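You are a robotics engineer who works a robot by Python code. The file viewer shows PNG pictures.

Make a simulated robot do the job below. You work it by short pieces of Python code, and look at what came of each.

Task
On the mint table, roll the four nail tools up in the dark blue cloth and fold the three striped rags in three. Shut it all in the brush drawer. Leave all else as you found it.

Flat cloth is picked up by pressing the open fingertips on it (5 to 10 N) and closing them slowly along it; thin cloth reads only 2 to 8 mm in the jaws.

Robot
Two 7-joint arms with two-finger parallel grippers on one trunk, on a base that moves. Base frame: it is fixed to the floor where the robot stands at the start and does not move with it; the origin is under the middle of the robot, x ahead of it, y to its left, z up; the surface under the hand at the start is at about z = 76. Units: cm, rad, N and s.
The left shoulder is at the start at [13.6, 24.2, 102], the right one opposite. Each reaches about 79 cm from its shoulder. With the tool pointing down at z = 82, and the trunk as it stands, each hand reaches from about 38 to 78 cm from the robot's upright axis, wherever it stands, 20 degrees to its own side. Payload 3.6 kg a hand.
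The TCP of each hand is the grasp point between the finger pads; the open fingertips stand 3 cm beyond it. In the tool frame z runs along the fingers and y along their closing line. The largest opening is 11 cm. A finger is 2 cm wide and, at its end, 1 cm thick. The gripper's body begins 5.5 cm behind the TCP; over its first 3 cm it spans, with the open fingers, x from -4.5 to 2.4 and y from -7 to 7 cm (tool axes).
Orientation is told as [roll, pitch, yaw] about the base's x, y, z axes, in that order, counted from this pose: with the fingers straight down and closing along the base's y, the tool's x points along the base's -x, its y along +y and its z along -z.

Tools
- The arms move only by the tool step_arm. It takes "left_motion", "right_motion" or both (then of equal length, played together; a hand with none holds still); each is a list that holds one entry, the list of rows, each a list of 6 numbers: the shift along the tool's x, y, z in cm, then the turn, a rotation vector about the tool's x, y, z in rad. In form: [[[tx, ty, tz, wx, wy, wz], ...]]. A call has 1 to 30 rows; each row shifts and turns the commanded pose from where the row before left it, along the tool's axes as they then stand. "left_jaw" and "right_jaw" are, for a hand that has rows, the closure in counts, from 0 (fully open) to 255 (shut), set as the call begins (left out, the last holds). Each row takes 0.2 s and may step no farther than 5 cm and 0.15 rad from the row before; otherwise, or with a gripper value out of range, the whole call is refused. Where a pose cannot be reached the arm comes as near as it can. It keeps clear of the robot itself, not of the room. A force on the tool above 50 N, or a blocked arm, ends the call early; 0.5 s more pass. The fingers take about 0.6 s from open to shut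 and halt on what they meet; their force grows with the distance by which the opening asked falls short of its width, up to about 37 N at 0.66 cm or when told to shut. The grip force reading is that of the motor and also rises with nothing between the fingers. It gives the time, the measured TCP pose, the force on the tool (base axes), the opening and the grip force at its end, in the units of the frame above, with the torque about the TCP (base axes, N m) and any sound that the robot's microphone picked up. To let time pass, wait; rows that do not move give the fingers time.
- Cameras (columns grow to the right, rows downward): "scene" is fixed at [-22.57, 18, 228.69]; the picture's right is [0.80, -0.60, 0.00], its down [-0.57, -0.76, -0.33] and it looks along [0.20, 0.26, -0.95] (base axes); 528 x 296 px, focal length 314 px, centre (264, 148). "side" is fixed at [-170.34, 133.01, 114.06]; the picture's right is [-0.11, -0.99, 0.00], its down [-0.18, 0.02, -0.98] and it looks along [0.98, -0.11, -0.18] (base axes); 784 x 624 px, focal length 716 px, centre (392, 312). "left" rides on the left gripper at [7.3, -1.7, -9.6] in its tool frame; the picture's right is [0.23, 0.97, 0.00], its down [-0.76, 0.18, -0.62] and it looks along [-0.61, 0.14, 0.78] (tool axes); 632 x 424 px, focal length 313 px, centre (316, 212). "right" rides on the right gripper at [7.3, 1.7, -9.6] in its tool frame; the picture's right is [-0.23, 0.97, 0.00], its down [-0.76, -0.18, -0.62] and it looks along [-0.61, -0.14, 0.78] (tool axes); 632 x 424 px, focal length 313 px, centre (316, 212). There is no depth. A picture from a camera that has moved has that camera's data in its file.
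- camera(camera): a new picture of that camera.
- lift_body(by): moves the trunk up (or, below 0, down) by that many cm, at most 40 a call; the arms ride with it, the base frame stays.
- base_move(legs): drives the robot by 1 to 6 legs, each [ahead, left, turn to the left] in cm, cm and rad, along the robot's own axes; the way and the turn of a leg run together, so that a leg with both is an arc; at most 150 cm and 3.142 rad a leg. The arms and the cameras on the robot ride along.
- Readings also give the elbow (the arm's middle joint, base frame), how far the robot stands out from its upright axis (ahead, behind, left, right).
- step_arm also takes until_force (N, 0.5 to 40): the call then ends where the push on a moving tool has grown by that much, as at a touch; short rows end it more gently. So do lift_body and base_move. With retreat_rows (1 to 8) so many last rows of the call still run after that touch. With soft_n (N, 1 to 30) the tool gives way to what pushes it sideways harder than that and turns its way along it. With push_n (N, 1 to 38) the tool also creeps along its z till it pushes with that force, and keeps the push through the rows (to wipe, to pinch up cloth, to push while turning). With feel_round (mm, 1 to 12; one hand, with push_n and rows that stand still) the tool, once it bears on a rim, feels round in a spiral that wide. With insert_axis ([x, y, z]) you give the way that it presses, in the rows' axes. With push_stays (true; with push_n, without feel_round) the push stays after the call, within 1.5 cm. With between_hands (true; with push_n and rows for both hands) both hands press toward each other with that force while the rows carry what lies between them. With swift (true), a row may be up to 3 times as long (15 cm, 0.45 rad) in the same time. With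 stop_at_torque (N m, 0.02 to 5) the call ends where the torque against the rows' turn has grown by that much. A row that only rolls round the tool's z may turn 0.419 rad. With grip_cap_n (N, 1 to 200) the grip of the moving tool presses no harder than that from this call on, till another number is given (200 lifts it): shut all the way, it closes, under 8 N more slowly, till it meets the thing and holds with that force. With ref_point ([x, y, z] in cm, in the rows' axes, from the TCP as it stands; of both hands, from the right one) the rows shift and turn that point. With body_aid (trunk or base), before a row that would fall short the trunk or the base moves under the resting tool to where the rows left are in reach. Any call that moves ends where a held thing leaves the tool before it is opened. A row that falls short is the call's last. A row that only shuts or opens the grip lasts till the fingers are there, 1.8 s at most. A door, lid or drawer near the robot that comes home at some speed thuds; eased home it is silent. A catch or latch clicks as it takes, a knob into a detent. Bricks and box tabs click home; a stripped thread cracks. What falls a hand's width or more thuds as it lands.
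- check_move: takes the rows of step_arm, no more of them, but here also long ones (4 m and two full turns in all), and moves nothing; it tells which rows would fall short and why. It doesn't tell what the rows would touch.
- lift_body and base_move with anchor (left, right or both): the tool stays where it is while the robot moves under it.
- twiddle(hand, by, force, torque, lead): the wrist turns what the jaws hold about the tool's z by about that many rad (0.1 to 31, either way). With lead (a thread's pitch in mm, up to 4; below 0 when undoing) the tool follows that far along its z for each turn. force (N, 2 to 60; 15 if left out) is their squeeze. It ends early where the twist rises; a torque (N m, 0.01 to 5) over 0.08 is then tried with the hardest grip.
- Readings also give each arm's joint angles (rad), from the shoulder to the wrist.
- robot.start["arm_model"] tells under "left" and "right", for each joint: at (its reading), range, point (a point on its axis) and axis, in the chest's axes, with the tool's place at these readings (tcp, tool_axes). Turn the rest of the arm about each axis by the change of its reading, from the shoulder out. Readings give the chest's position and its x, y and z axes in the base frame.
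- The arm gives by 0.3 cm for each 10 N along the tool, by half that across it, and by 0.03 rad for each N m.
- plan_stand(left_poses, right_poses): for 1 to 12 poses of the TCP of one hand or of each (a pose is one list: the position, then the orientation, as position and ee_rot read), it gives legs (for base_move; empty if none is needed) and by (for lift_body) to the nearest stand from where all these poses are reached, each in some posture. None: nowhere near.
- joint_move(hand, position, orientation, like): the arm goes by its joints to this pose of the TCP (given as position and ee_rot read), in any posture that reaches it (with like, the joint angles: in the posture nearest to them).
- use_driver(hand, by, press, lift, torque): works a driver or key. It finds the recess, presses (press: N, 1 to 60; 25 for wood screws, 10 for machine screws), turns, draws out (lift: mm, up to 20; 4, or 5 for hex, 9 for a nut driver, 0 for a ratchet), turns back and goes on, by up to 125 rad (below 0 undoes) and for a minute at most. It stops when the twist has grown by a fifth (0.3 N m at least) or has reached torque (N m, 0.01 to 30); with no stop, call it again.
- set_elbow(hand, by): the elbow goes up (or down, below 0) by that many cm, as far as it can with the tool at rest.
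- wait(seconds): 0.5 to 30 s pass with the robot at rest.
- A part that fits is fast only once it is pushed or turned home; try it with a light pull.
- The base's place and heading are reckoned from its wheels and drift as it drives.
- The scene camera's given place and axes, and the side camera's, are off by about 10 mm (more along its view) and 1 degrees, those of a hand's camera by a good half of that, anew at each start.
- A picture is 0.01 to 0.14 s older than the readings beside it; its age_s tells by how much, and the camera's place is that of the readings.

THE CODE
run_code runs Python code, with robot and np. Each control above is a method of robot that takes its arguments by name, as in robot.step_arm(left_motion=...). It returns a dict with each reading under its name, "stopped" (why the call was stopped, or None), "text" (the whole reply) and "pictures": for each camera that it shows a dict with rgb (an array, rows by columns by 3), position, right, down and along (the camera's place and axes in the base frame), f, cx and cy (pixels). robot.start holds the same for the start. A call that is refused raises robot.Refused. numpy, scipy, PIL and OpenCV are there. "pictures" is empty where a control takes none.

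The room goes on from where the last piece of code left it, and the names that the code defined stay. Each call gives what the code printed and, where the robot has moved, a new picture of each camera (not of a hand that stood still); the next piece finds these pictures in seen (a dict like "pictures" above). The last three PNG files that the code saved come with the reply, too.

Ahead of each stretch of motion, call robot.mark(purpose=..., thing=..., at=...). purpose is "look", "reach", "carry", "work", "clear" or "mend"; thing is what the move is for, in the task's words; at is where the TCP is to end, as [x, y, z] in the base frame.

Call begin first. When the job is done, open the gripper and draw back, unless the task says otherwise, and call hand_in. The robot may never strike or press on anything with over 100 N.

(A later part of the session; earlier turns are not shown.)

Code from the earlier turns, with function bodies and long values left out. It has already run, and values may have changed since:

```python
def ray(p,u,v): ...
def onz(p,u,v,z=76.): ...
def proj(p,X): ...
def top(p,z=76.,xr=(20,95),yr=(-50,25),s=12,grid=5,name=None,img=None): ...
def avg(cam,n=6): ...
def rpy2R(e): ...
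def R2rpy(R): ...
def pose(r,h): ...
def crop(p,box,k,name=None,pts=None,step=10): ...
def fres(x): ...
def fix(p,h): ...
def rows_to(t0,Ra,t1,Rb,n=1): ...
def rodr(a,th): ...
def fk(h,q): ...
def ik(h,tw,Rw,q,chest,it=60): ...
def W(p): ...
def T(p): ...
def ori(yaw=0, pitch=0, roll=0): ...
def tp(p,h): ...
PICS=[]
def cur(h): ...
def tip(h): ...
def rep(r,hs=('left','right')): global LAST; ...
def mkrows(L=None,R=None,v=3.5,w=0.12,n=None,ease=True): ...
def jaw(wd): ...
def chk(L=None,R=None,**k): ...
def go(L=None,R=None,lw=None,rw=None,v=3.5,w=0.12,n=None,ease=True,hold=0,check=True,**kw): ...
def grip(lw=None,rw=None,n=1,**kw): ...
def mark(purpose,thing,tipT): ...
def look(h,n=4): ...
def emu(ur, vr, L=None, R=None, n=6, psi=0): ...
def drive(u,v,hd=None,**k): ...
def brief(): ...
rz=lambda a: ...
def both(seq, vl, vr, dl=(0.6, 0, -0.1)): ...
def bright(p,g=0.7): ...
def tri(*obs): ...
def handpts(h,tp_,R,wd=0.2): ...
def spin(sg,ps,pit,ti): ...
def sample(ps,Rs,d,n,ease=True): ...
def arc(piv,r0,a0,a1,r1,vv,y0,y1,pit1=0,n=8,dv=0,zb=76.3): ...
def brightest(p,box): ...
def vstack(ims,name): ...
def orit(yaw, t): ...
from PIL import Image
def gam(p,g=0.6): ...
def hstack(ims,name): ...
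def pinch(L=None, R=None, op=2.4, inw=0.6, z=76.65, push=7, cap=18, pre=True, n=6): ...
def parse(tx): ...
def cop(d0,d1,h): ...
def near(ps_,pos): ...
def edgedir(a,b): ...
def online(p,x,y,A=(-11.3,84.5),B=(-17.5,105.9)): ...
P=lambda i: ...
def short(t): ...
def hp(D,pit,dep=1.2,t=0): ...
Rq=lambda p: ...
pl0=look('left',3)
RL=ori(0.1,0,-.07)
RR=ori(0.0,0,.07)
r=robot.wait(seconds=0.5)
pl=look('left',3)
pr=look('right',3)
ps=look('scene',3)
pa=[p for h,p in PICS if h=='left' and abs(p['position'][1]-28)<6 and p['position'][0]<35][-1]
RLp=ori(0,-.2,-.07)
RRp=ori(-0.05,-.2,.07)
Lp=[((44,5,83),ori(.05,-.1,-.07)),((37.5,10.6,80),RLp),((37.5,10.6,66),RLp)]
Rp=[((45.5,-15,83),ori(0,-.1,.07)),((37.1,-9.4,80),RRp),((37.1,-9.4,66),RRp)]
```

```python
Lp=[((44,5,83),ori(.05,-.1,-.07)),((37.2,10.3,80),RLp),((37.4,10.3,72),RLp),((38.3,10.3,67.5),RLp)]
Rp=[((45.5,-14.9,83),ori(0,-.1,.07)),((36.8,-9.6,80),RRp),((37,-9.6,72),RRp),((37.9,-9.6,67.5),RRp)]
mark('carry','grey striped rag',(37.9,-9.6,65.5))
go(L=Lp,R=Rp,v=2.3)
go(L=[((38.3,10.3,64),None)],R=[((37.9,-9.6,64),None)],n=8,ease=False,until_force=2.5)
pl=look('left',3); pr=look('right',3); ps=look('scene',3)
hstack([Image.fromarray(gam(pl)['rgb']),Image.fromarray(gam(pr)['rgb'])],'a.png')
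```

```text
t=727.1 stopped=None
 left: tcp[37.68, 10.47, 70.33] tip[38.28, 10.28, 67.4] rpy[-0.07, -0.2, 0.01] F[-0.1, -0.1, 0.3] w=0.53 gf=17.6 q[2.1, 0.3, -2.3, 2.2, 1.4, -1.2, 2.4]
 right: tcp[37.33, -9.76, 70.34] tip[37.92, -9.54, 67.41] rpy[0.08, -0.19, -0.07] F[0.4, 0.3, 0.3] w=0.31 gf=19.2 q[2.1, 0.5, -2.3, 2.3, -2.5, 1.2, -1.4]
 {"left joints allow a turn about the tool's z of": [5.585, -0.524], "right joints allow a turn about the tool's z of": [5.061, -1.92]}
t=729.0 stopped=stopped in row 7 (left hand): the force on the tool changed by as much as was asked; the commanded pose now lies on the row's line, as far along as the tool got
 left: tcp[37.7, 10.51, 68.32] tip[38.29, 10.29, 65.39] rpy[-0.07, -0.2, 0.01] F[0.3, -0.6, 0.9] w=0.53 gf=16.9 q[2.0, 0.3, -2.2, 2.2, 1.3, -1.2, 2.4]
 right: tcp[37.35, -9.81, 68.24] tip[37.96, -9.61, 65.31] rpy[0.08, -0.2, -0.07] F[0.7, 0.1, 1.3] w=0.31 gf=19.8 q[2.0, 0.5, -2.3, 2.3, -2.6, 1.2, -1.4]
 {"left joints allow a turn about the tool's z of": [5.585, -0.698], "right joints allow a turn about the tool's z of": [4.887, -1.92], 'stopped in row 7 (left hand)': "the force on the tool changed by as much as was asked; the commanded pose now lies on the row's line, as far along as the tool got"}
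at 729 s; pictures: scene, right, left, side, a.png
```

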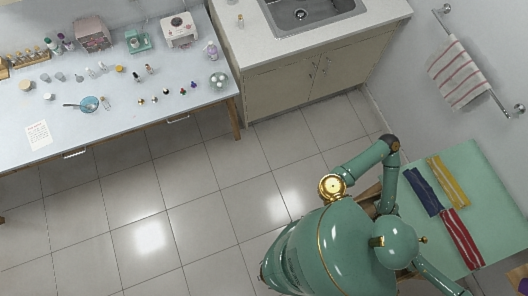

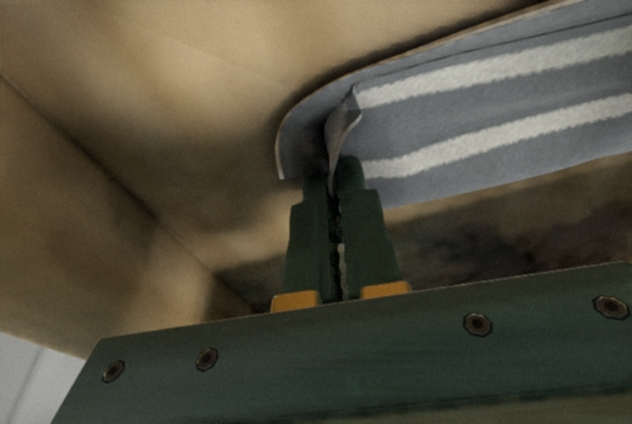

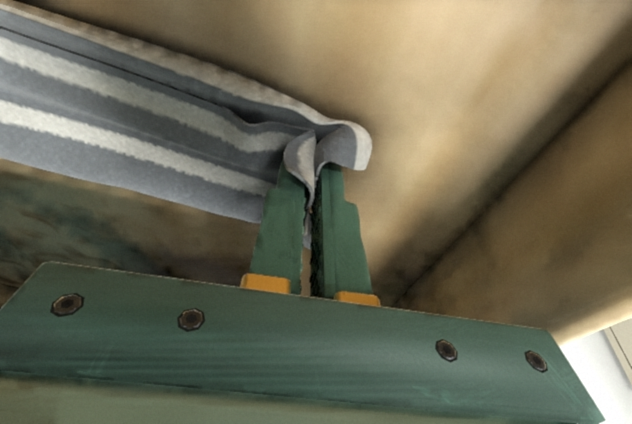

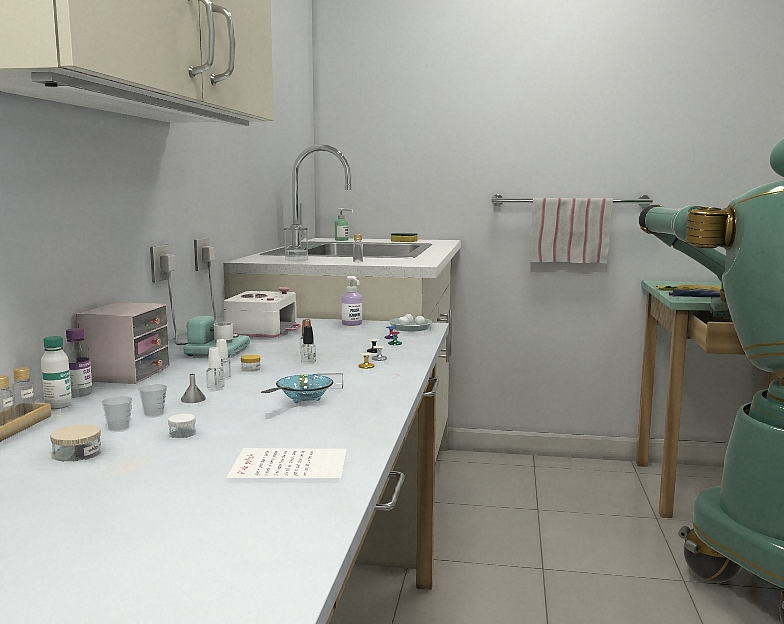

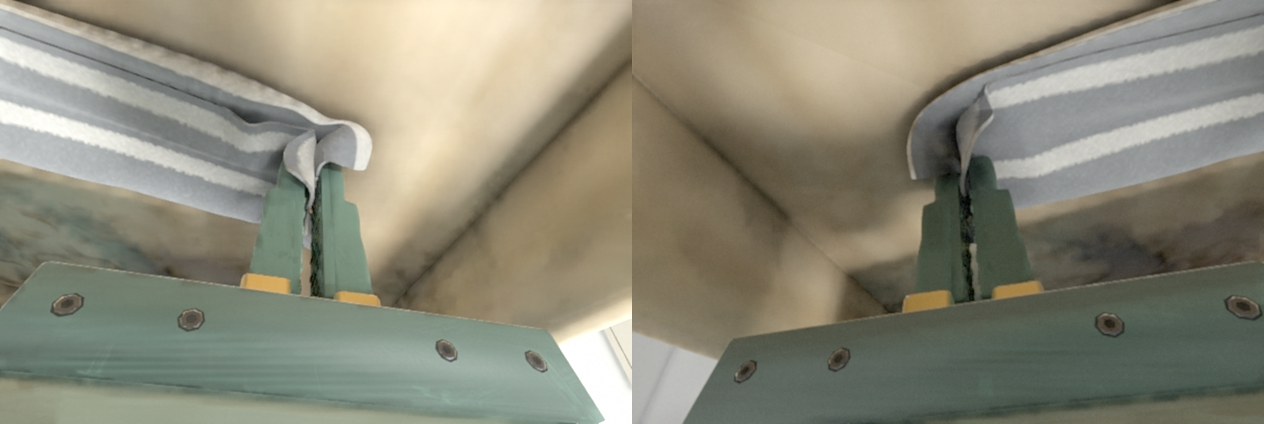

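```python
def setdown_release(uL,uR,vL,vR,z,zup=80,out=3.0,op=3.0):
    go(L=[((uL,vL+op/2-.2,z),None)],R=[((uR,vR-op/2+.2,z),None)],lw=op,rw=op,n=3,ease=False,check=False,grip_cap_n=200)
    return go(L=[((uL,vL+op/2+out,z+.1),None),((uL-1.2,vL+op/2+out,z+5),None),((uL-1.5,vL+2,zup),None)],R=[((uR,vR-op/2-out,z+.1),None),((uR-1.2,vR-op/2-out,z+5),None),((uR-1.5,vR-2,zup),None)],v=2.2)
mark('clear','grey striped rag',(36.5,-11.5,77))
setdown_release(38.3,37.9,10.3,-9.6,66.3,zup=76)
pl=look('left',3); pr=look('right',3); ps=look('scene',3)
hstack([Image.fromarray(gam(pl)['rgb']),Image.fromarray(gam(pr)['rgb'])],'a.png')
hstack([top(gam(p),65.5,(26,48),vr,s=26,grid=2) for p,vr in ((pl,(-4,20)),(pr,(-20,4)))],'b.png')
```

```text
t=730.0 stopped=None
 left: tcp[37.74, 11.84, 69.23] tip[38.33, 11.62, 66.3] rpy[-0.07, -0.2, 0.01] F[0.3, 0.4, 0.2] w=3.04 gf=0.0 q[2.0, 0.4, -2.2, 2.2, 1.3, -1.2, 2.4]
 right: tcp[37.33, -11.12, 69.26] tip[37.93, -10.92, 66.33] rpy[0.08, -0.2, -0.07] F[0.5, 0.4, 0.3] w=3.01 gf=0.1 q[2.0, 0.6, -2.3, 2.3, -2.6, 1.2, -1.4]
 {"left joints allow a turn about the tool's z of": [5.585, -0.698], "right joints allow a turn about the tool's z of": [5.061, -1.92]}
t=732.3 stopped=None
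 left: tcp[36.2, 12.45, 78.95] tip[36.78, 12.23, 76.02] rpy[-0.08, -0.19, 0.02] F[0.4, -0.2, -0.2] w=3.04 gf=0.0 q[2.3, 0.5, -2.1, 2.4, 1.6, -1.3, 2.4]
 right: tcp[35.95, -11.76, 78.86] tip[36.55, -11.57, 75.93] rpy[0.08, -0.2, -0.07] F[0.4, 0.2, 0.4] w=3.01 gf=0.1 q[2.3, 0.7, -2.2, 2.5, -2.3, 1.3, -1.6]
 {"left joints allow a turn about the tool's z of": [5.411, -0.524], "right joints allow a turn about the tool's z of": [5.236, -1.745]}
at 732 s; pictures: scene, right, left, side, a.png, b.png
```

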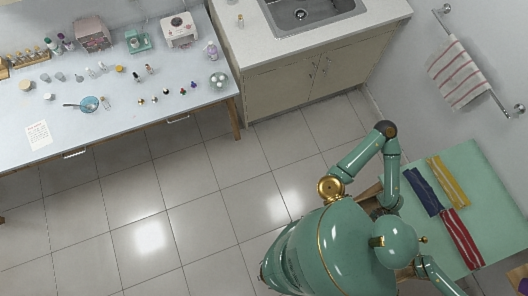

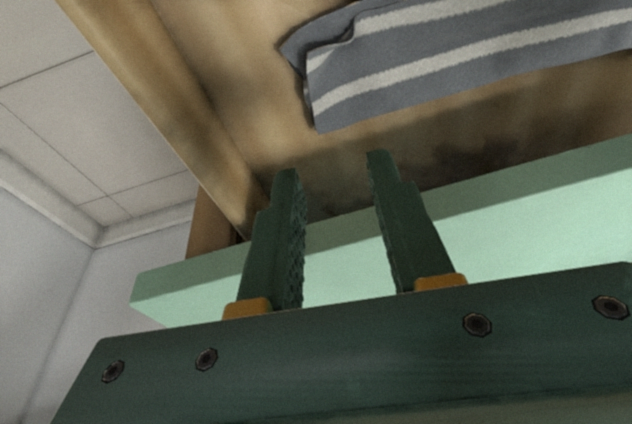

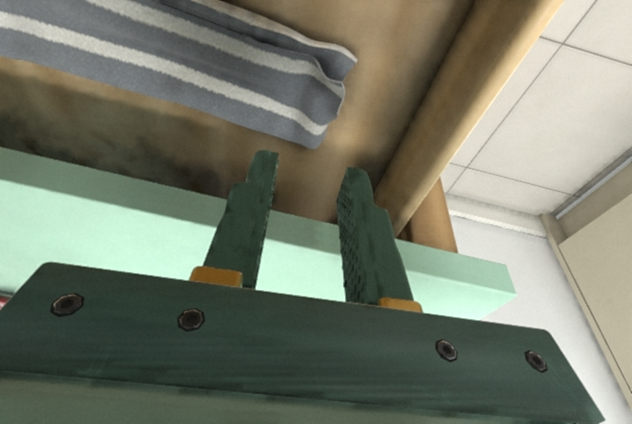

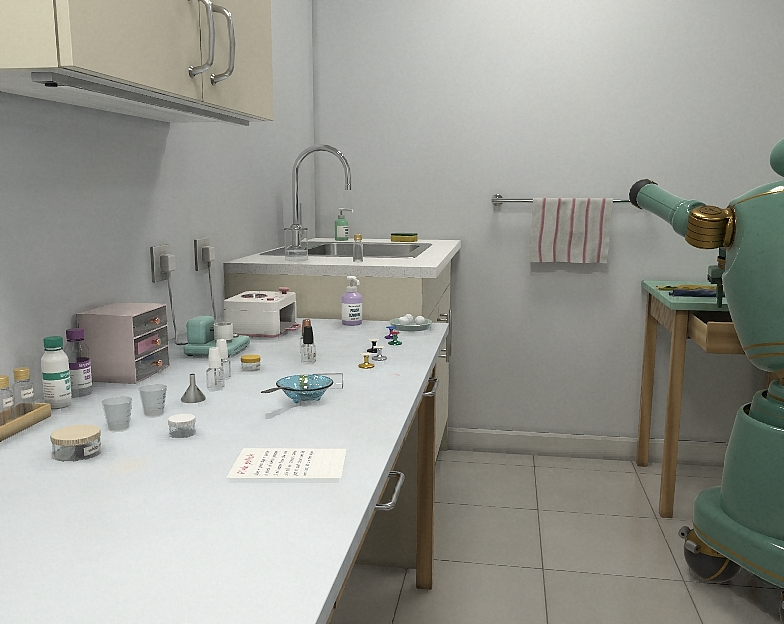

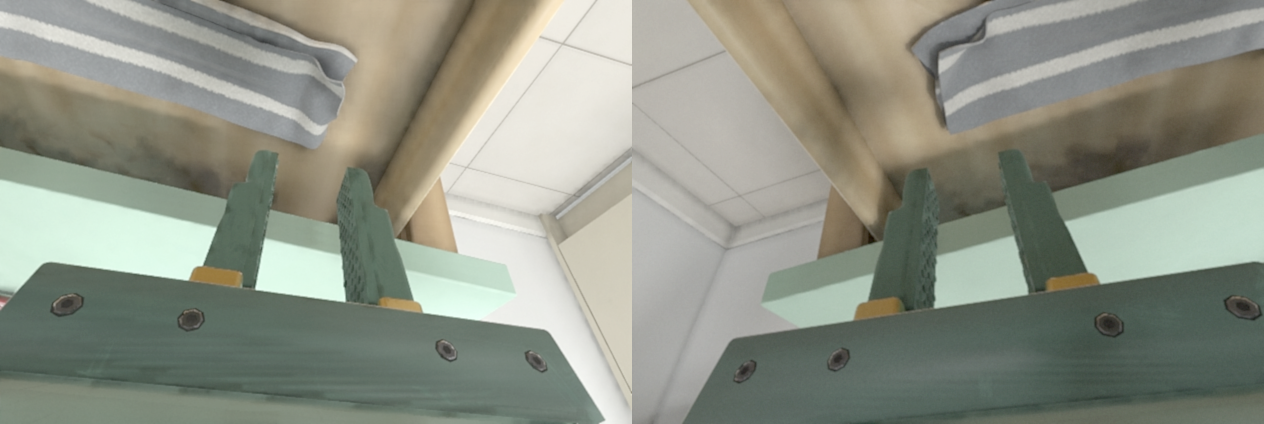

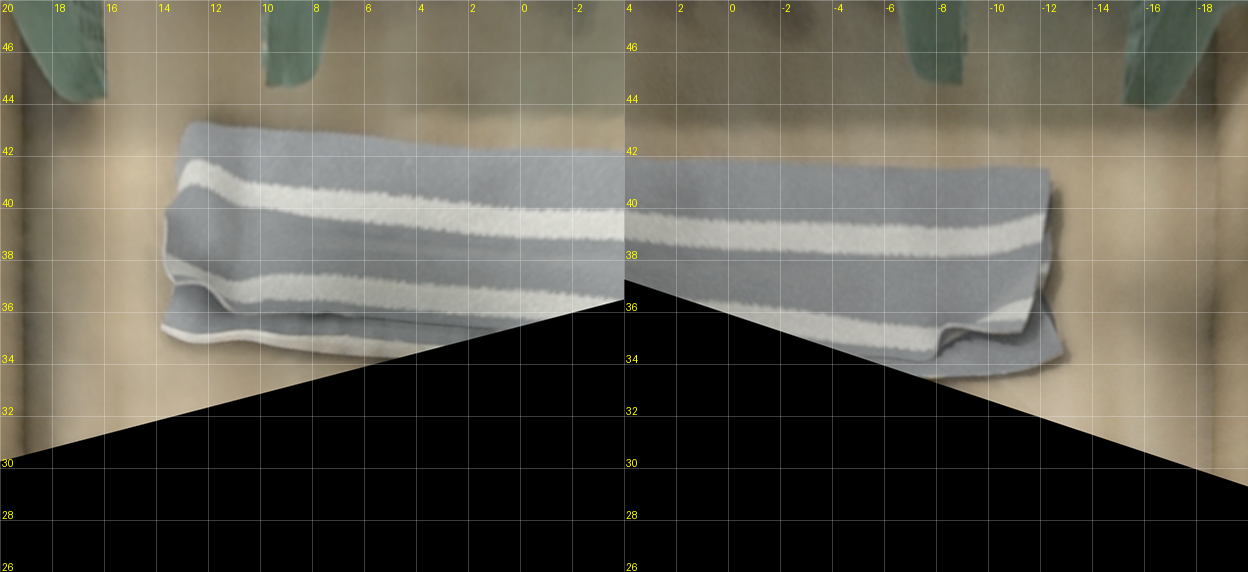

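```python
R90=ori(-1.57,0,0)
Lp=[((38,14,83),ori(-.3,-.15,0)),((56.3,23.5,85),R90)]
Rp=[((38,-9,83),ori(-.35,-.15,0)),((56.5,2.3,85),R90)]
print(chk(L=Lp+[((56.3,23.5,76.5),R90)],R=Rp+[((56.5,2.3,76.5),R90)],v=3.5))
mark('reach','tool roll in the dark blue cloth',(56.5,2.3,76.6))
go(L=Lp,R=Rp,v=3.5,lw=6,rw=6)
pl=look('left',4); pr=look('right',4); ps=look('scene',3)
hstack([crop(gam(pl,.5),(150,0,470,300),2),crop(gam(pr,.5),(170,0,490,300),2)],'a.png')
hstack([top(gam(p,.5),76.9,(48,70),vr,s=30,grid=2) for p,vr in ((pl,(12,30)),(pr,(-6,12)))],'b.png')
```

```text
17 rows: every row is in reach
t=735.9 stopped=None
 left: tcp[56.27, 23.43, 88.12] tip[56.28, 23.44, 85.12] rpy[0.0, 0.01, -1.57] F[0.1, 0.1, 0.3] w=6.04 gf=0.1 q[2.1, 0.7, -1.8, 1.6, 2.3, -1.9, -0.1]
 right: tcp[56.26, 2.28, 88.08] tip[56.25, 2.29, 85.08] rpy[-0.0, 0.0, -1.56] F[-0.2, 0.4, 0.1] w=6.01 gf=0.0 q[2.2, 0.1, -1.9, 1.2, -1.7, 1.7, -1.0]
 {"left joints allow a turn about the tool's z of": [3.491, -3.491], "right joints allow a turn about the tool's z of": [4.363, -1.92]}
at 736 s; pictures: scene, right, left, side, a.png, b.png
```

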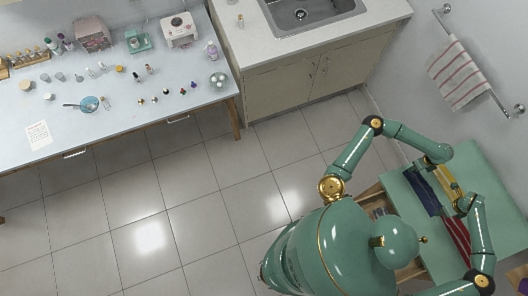

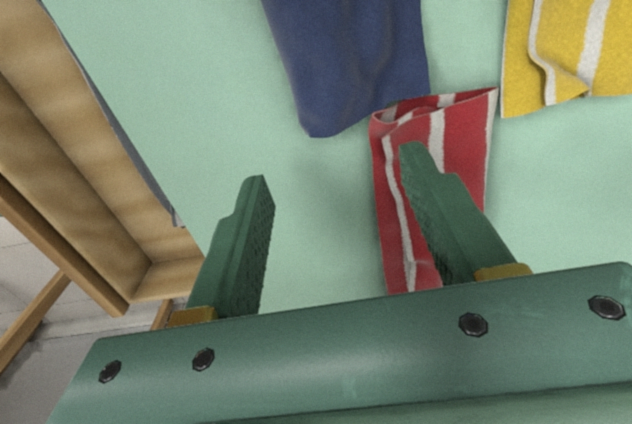

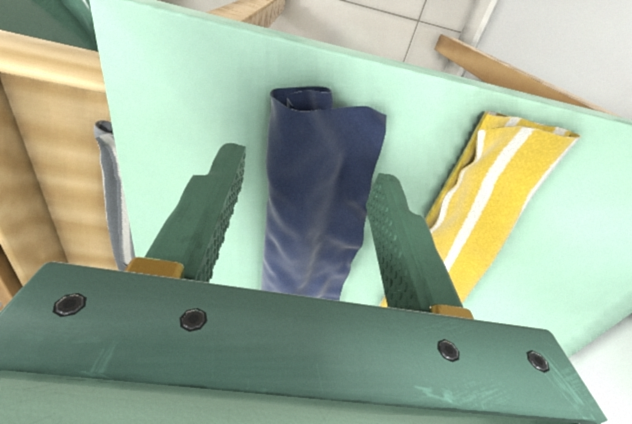

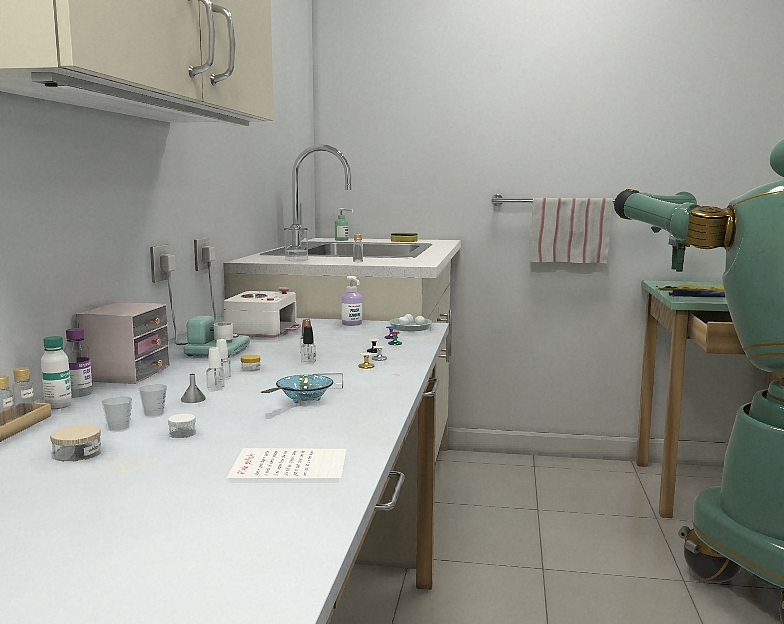

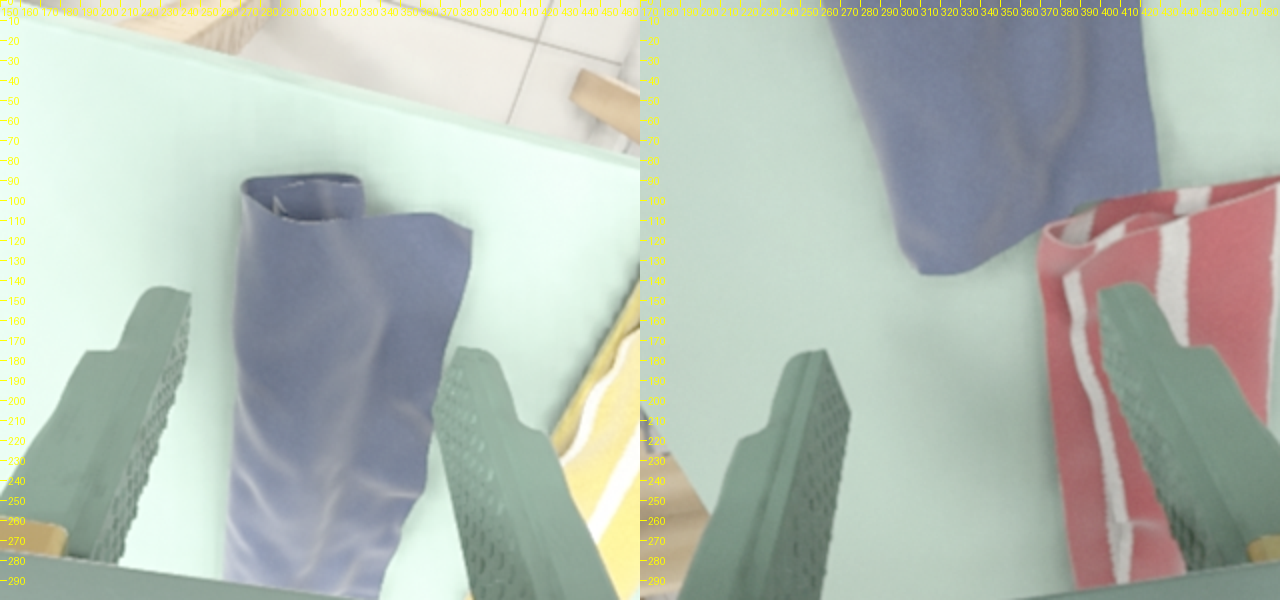

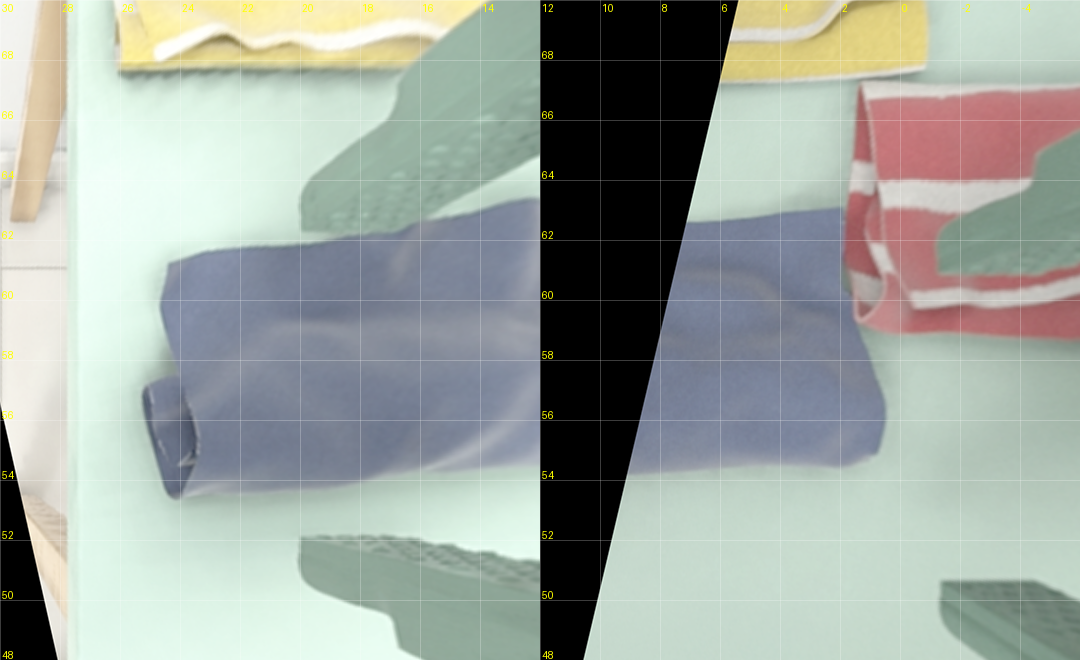

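```python
go(L=[((55.8,23.6,78.5),R90),((55.8,23.6,76.9),R90)],R=[((56.4,2.9,78.5),R90),((56.4,2.9,76.9),R90)],v=2,lw=5.8,rw=5.8,until_force=3)
pl=look('left',4); pr=look('right',4)
hstack([crop(gam(pl,.5),(150,20,470,310),2),crop(gam(pr,.5),(170,20,490,310),2)],'a.png')
```

```text
t=739.7 stopped=None
 left: tcp[55.89, 23.58, 79.87] tip[55.89, 23.58, 76.87] rpy[-0.0, 0.0, -1.56] F[0.0, -0.1, 0.2] w=5.74 gf=0.0 q[2.0, 0.7, -1.8, 1.6, 2.1, -1.7, -0.1]
 right: tcp[56.49, 2.94, 79.83] tip[56.5, 2.94, 76.83] rpy[0.0, 0.0, -1.57] F[0.2, 0.1, 0.2] w=5.74 gf=0.1 q[2.0, 0.1, -1.9, 1.2, -1.8, 1.6, -0.9]
 {"left joints allow a turn about the tool's z of": [3.316, -3.491], "right joints allow a turn about the tool's z of": [4.014, -1.92]}
at 740 s; pictures: scene, right, left, side, a.png
```

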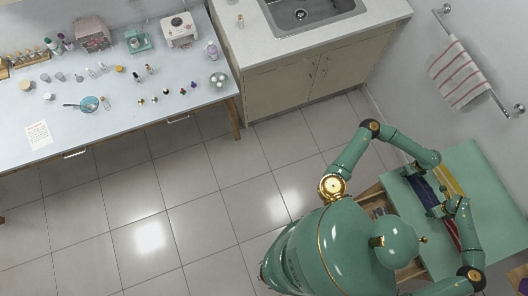

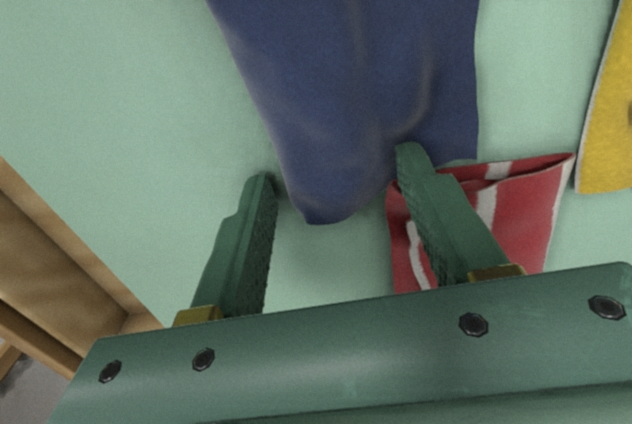

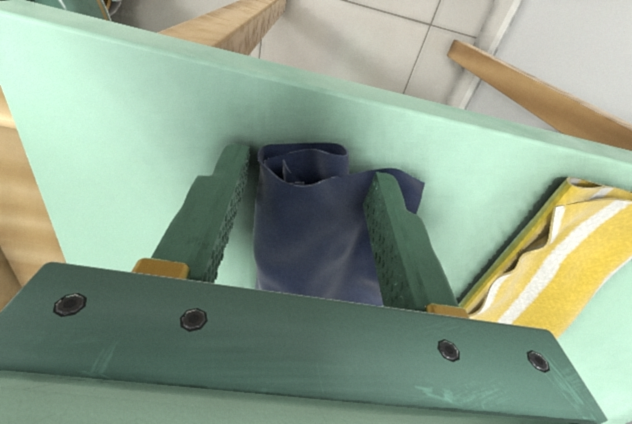

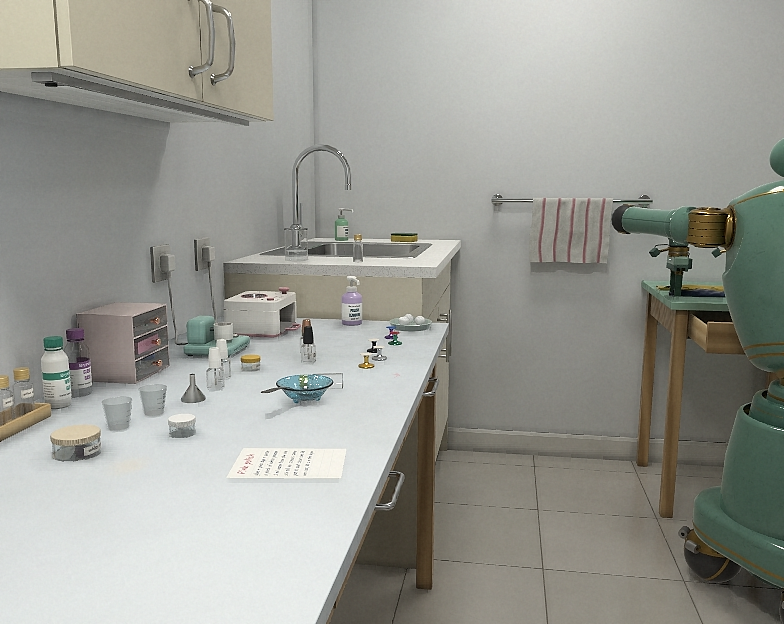

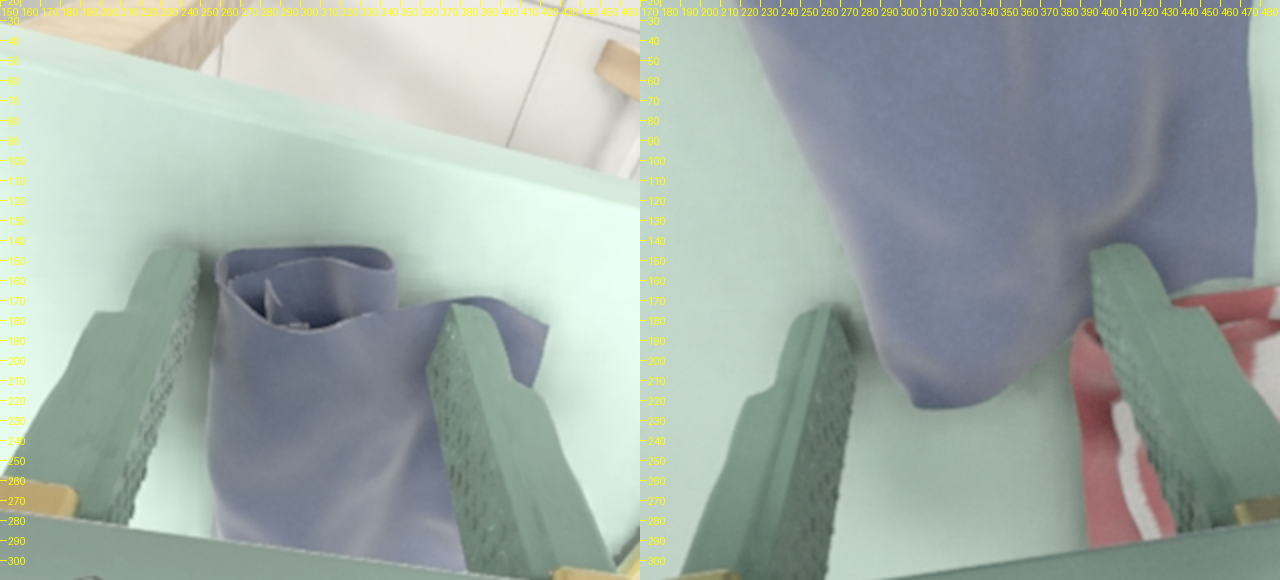

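```python
grip(lw=5.8,rw=5.8,n=3,push_n=2.5)
grip(lw=0,rw=0,n=8,push_n=2.5,grip_cap_n=6)
r=robot.wait(seconds=1.5); rep(r,['left','right'])
pl=look('left',4); pr=look('right',4)
hstack([crop(gam(pl,.5),(150,20,470,310),2),crop(gam(pr,.5),(170,0,490,310),2)],'a.png')
```

```text
t=740.5 stopped=None
 left: tcp[55.89, 23.61, 79.61] tip[55.88, 23.61, 76.61] rpy[-0.0, 0.0, -1.56] F[0.2, -0.0, 0.1] w=5.74 gf=0.0 q[2.0, 0.7, -1.8, 1.6, 2.1, -1.7, -0.1]
 right: tcp[56.48, 2.95, 79.63] tip[56.49, 2.96, 76.63] rpy[0.0, 0.0, -1.57] F[0.3, 0.3, 0.3] w=5.74 gf=0.1 q[2.0, 0.1, -1.9, 1.2, -1.8, 1.6, -0.9]
 {'left_mean force': [0.29, 0.34, 0.22], 'right_mean force': [0.33, 0.2, 0.33], "left joints allow a turn about the tool's z of": [3.316, -3.491], "right joints allow a turn about the tool's z of": [4.014, -1.92]}
t=746.4 stopped=None
 left: tcp[55.79, 23.59, 79.35] tip[55.81, 23.58, 76.35] rpy[0.01, -0.0, -1.57] F[1.2, -0.8, 3.9] w=0.4 gf=31.6 q[1.9, 0.7, -1.8, 1.6, 2.1, -1.7, -0.1]
 right: tcp[56.47, 2.92, 79.51] tip[56.49, 2.91, 76.51] rpy[0.01, -0.0, -1.57] F[-0.2, 0.3, 3.8] w=0.59 gf=6.4 q[2.0, 0.1, -1.9, 1.2, -1.8, 1.6, -0.9]
 {'left_mean force': [0.52, -0.76, 2.67], 'right_mean force': [-0.01, 0.48, 2.42], "left joints allow a turn about the tool's z of": [3.316, -3.491], "right joints allow a turn about the tool's z of": [4.014, -1.92]}
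t=747.9 stopped=None
 left: tcp[55.81, 23.58, 79.35] tip[55.83, 23.58, 76.35] rpy[0.01, -0.0, -1.57] F[-0.4, -0.4, 4.1] w=0.47 gf=7.9 q[1.9, 0.7, -1.8, 1.6, 2.1, -1.7, -0.1]
 right: tcp[56.46, 2.91, 79.51] tip[56.48, 2.91, 76.51] rpy[0.01, -0.0, -1.57] F[-0.4, 0.2, 3.6] w=0.59 gf=6.3 q[2.0, 0.1, -1.9, 1.2, -1.8, 1.6, -0.9]
 {'left_mean force': [-0.31, -0.36, 4.1], 'right_mean force': [-0.15, 0.29, 3.57]}
at 748 s; pictures: scene, right, left, side, a.png
```

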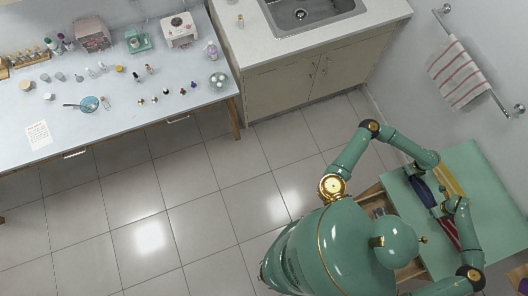

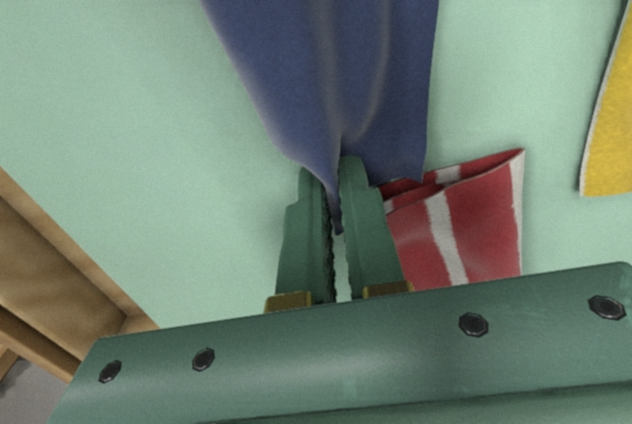

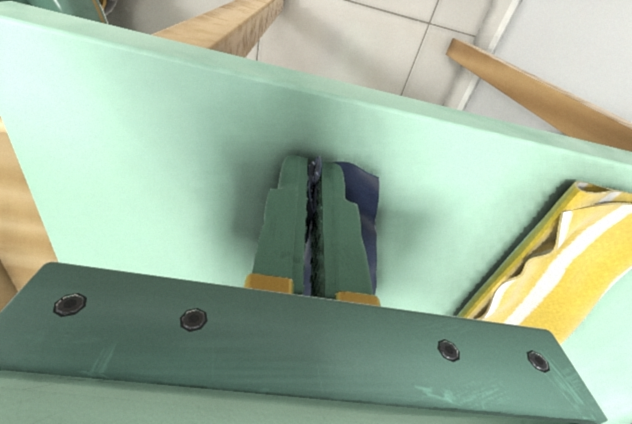

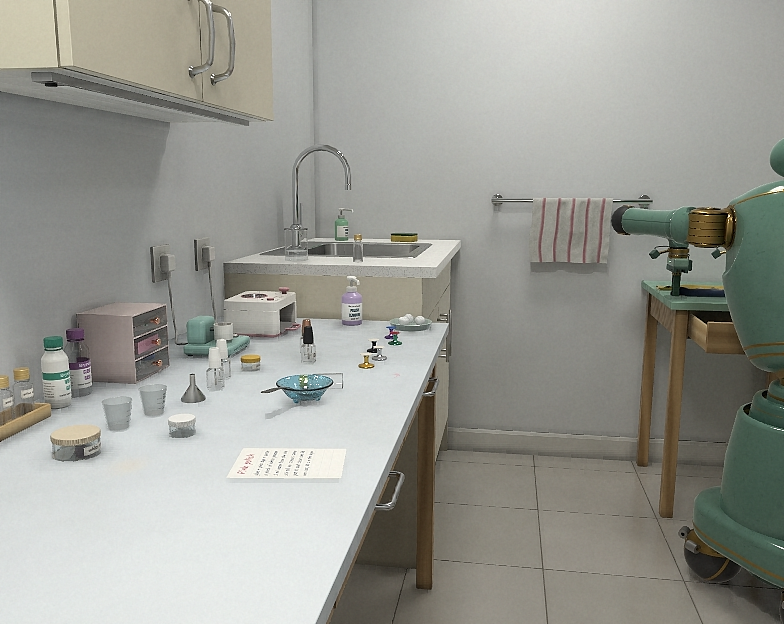

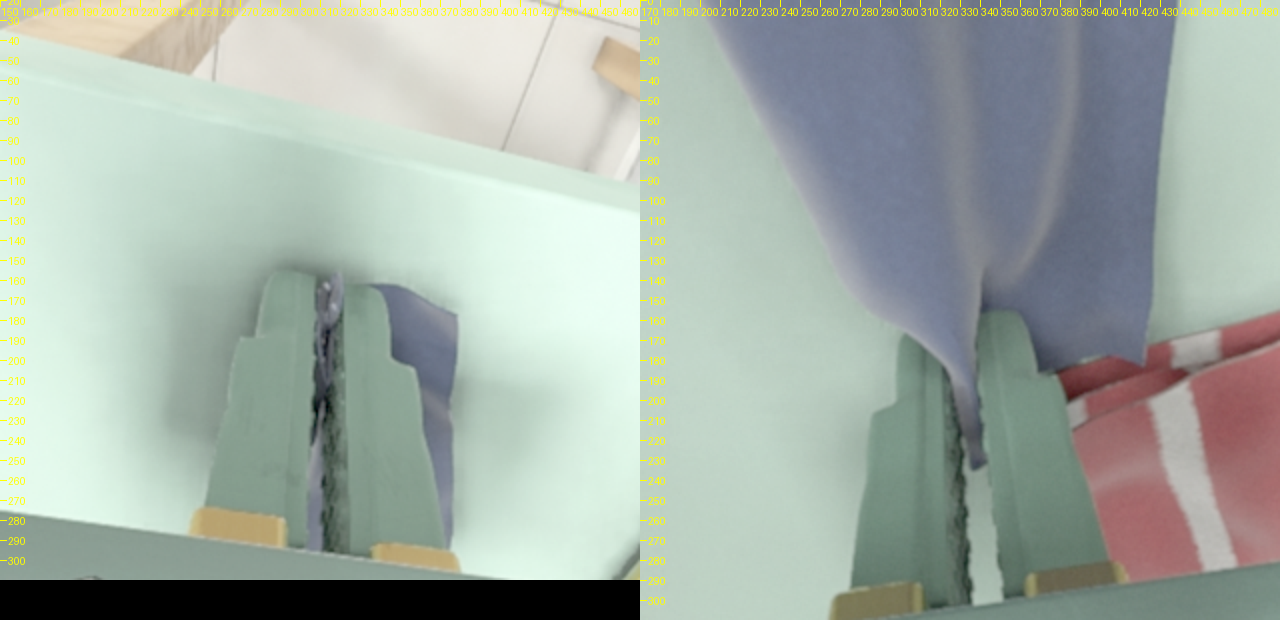

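```python
grip(lw=0,rw=0,n=2,grip_cap_n=20)
mark('carry','tool roll in the dark blue cloth',(30,-10,66))
go(L=[((55.8,23.5,81),None)],R=[((56.2,3.1,81),None)],v=1.0,check=False)
r=robot.wait(seconds=0.6); rep(r,['left','right'])
pl=look('left',4); pr=look('right',4); ps=look('scene',3); pd=look('side',3)
hstack([crop(gam(pl,.5),(150,20,470,310),2),crop(gam(pr,.5),(120,0,560,310),2)],'a.png')
hstack([crop(gam(ps,.7),(390,150,490,240),7),crop(gam(pd,.6),(655,250,735,310),10)],'c.png')
```

```text
t=749.0 stopped=None
 left: tcp[55.78, 23.59, 79.35] tip[55.8, 23.58, 76.35] rpy[0.01, -0.0, -1.57] F[0.7, -1.3, 4.0] w=0.43 gf=17.3 q[1.9, 0.7, -1.8, 1.6, 2.1, -1.7, -0.1]
 right: tcp[56.47, 2.88, 79.52] tip[56.49, 2.88, 76.52] rpy[0.01, 0.0, -1.57] F[-0.2, 1.6, 3.8] w=0.43 gf=19.8 q[2.0, 0.1, -1.9, 1.2, -1.8, 1.6, -0.9]
 {'left_mean force': [0.18, -0.92, 3.99], 'right_mean force': [-0.18, 0.59, 3.95], "left joints allow a turn about the tool's z of": [3.316, -3.491], "right joints allow a turn about the tool's z of": [4.014, -1.92]}
t=750.7 stopped=None
 left: tcp[55.84, 23.54, 83.86] tip[55.85, 23.53, 80.86] rpy[0.01, -0.0, -1.57] F[0.3, 0.1, 0.0] w=0.43 gf=17.5 q[2.0, 0.7, -1.7, 1.6, 2.2, -1.8, -0.1]
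 right: tcp[56.25, 3.21, 83.83] tip[56.27, 3.2, 80.83] rpy[0.0, -0.0, -1.57] F[0.2, -0.0, -0.3] w=0.43 gf=19.8 q[2.1, 0.1, -1.9, 1.2, -1.8, 1.6, -1.0]
 {"left joints allow a turn about the tool's z of": [3.491, -3.491], "right joints allow a turn about the tool's z of": [4.014, -1.92]}
t=751.3 stopped=None
 left: tcp[55.83, 23.51, 83.85] tip[55.85, 23.5, 80.85] rpy[0.01, -0.0, -1.57] F[0.1, 0.0, 0.0] w=0.43 gf=17.1 q[2.0, 0.7, -1.7, 1.6, 2.2, -1.8, -0.1]
 right: tcp[56.24, 3.21, 83.81] tip[56.26, 3.2, 80.81] rpy[0.0, -0.0, -1.57] F[-0.0, 0.1, -0.2] w=0.43 gf=19.2 q[2.1, 0.1, -1.9, 1.2, -1.8, 1.6, -1.0]
 {'left_mean force': [0.17, -0.07, 0.04], 'right_mean force': [0.26, 0.01, -0.3]}
at 752 s; pictures: scene, right, left, side, a.png, c.png
```

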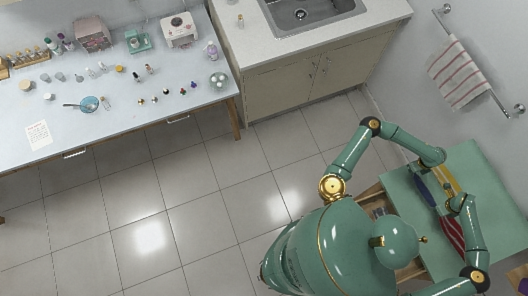

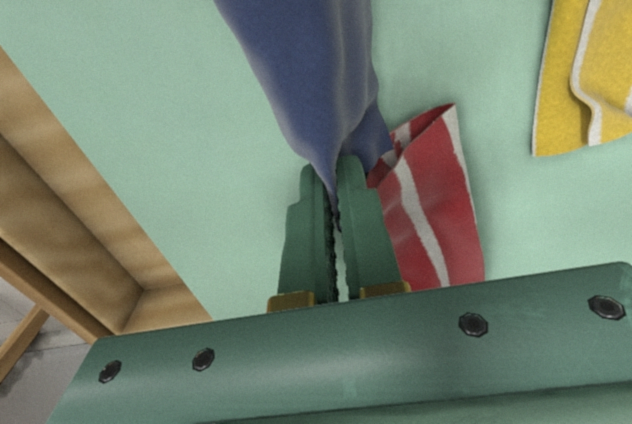

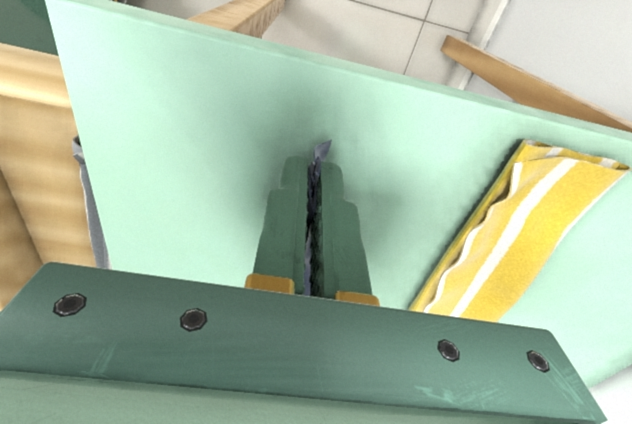

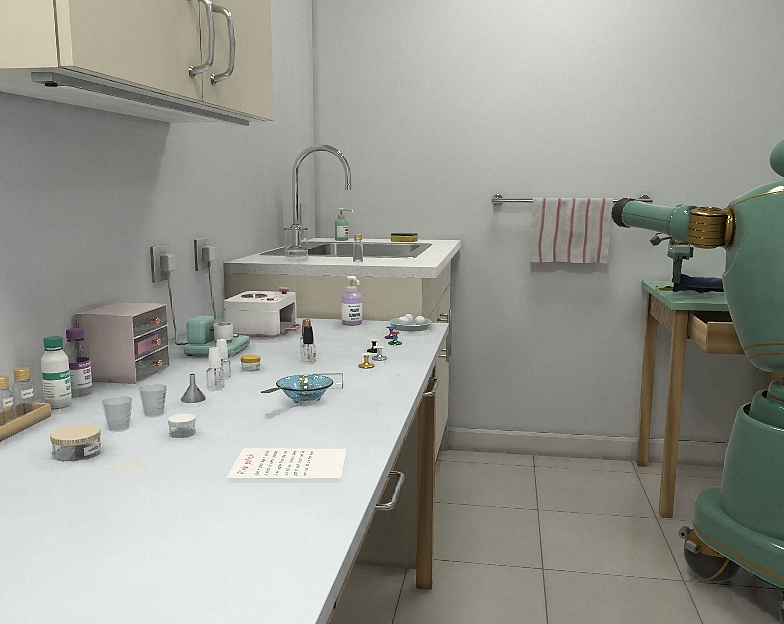

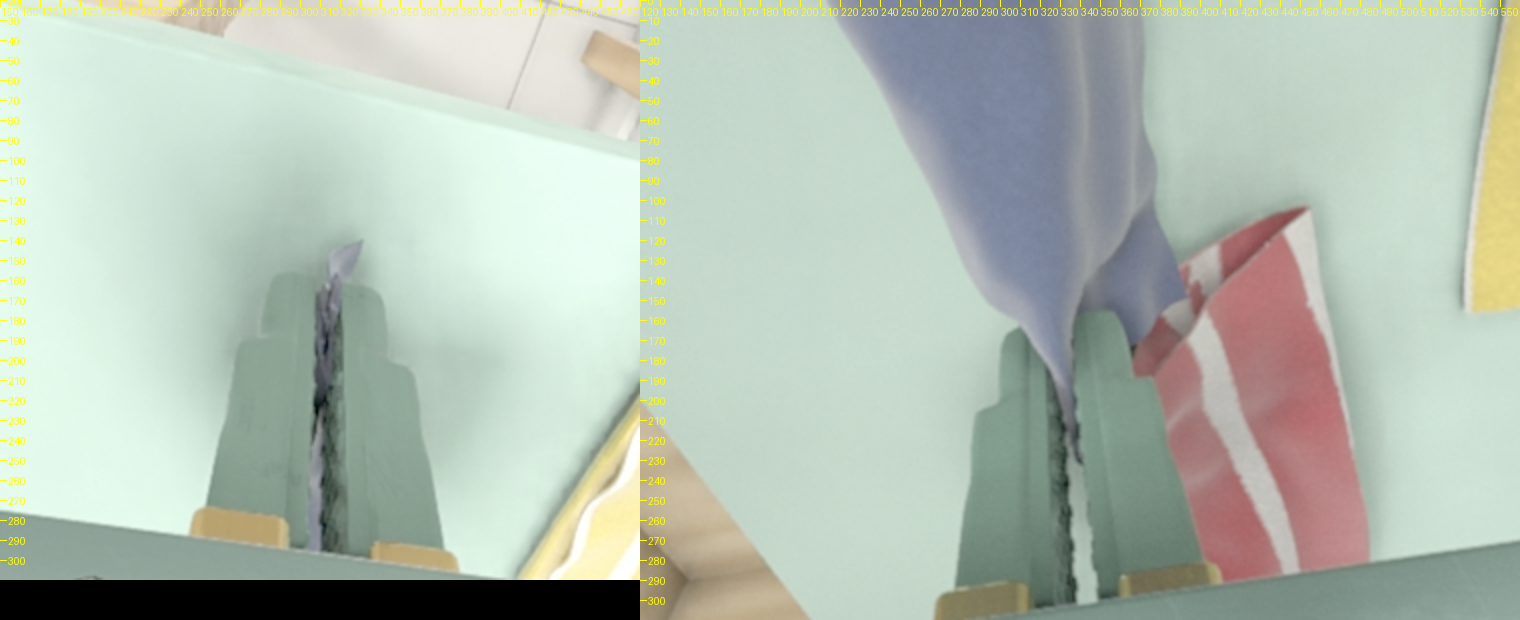

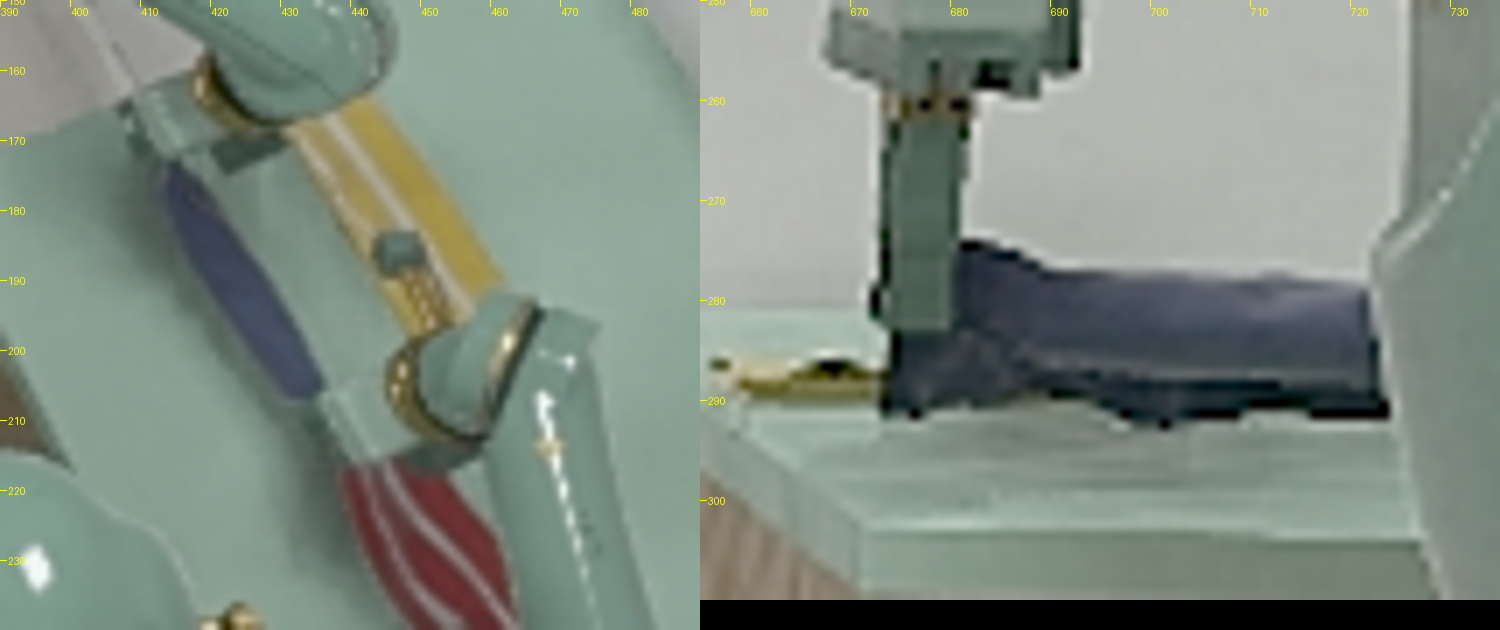

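```python
prs=[p for h,p in PICS if h=='right'][-3:]
print(onz(prs[0],574,153,76.8),onz(prs[1],524,149,76.8),onz(prs[2],456,103,76.8))
hstack([top(gam(p,.6),76.8,(50,72),(-10,10),s=22,grid=2) for p in prs],'b.png')
crop(gam(pr,.5),(300,90,490,320),5,'a.png')
crop(gam(ps,.7),(410,190,500,280),9,'c.png')
```

```text
[67.186334    1.51128734 76.8       ] [64.79912161  2.42313052 76.8       ] [63.26406236  3.4919319  76.8       ]
at 752 s; pictures: b.png, a.png, c.png
```

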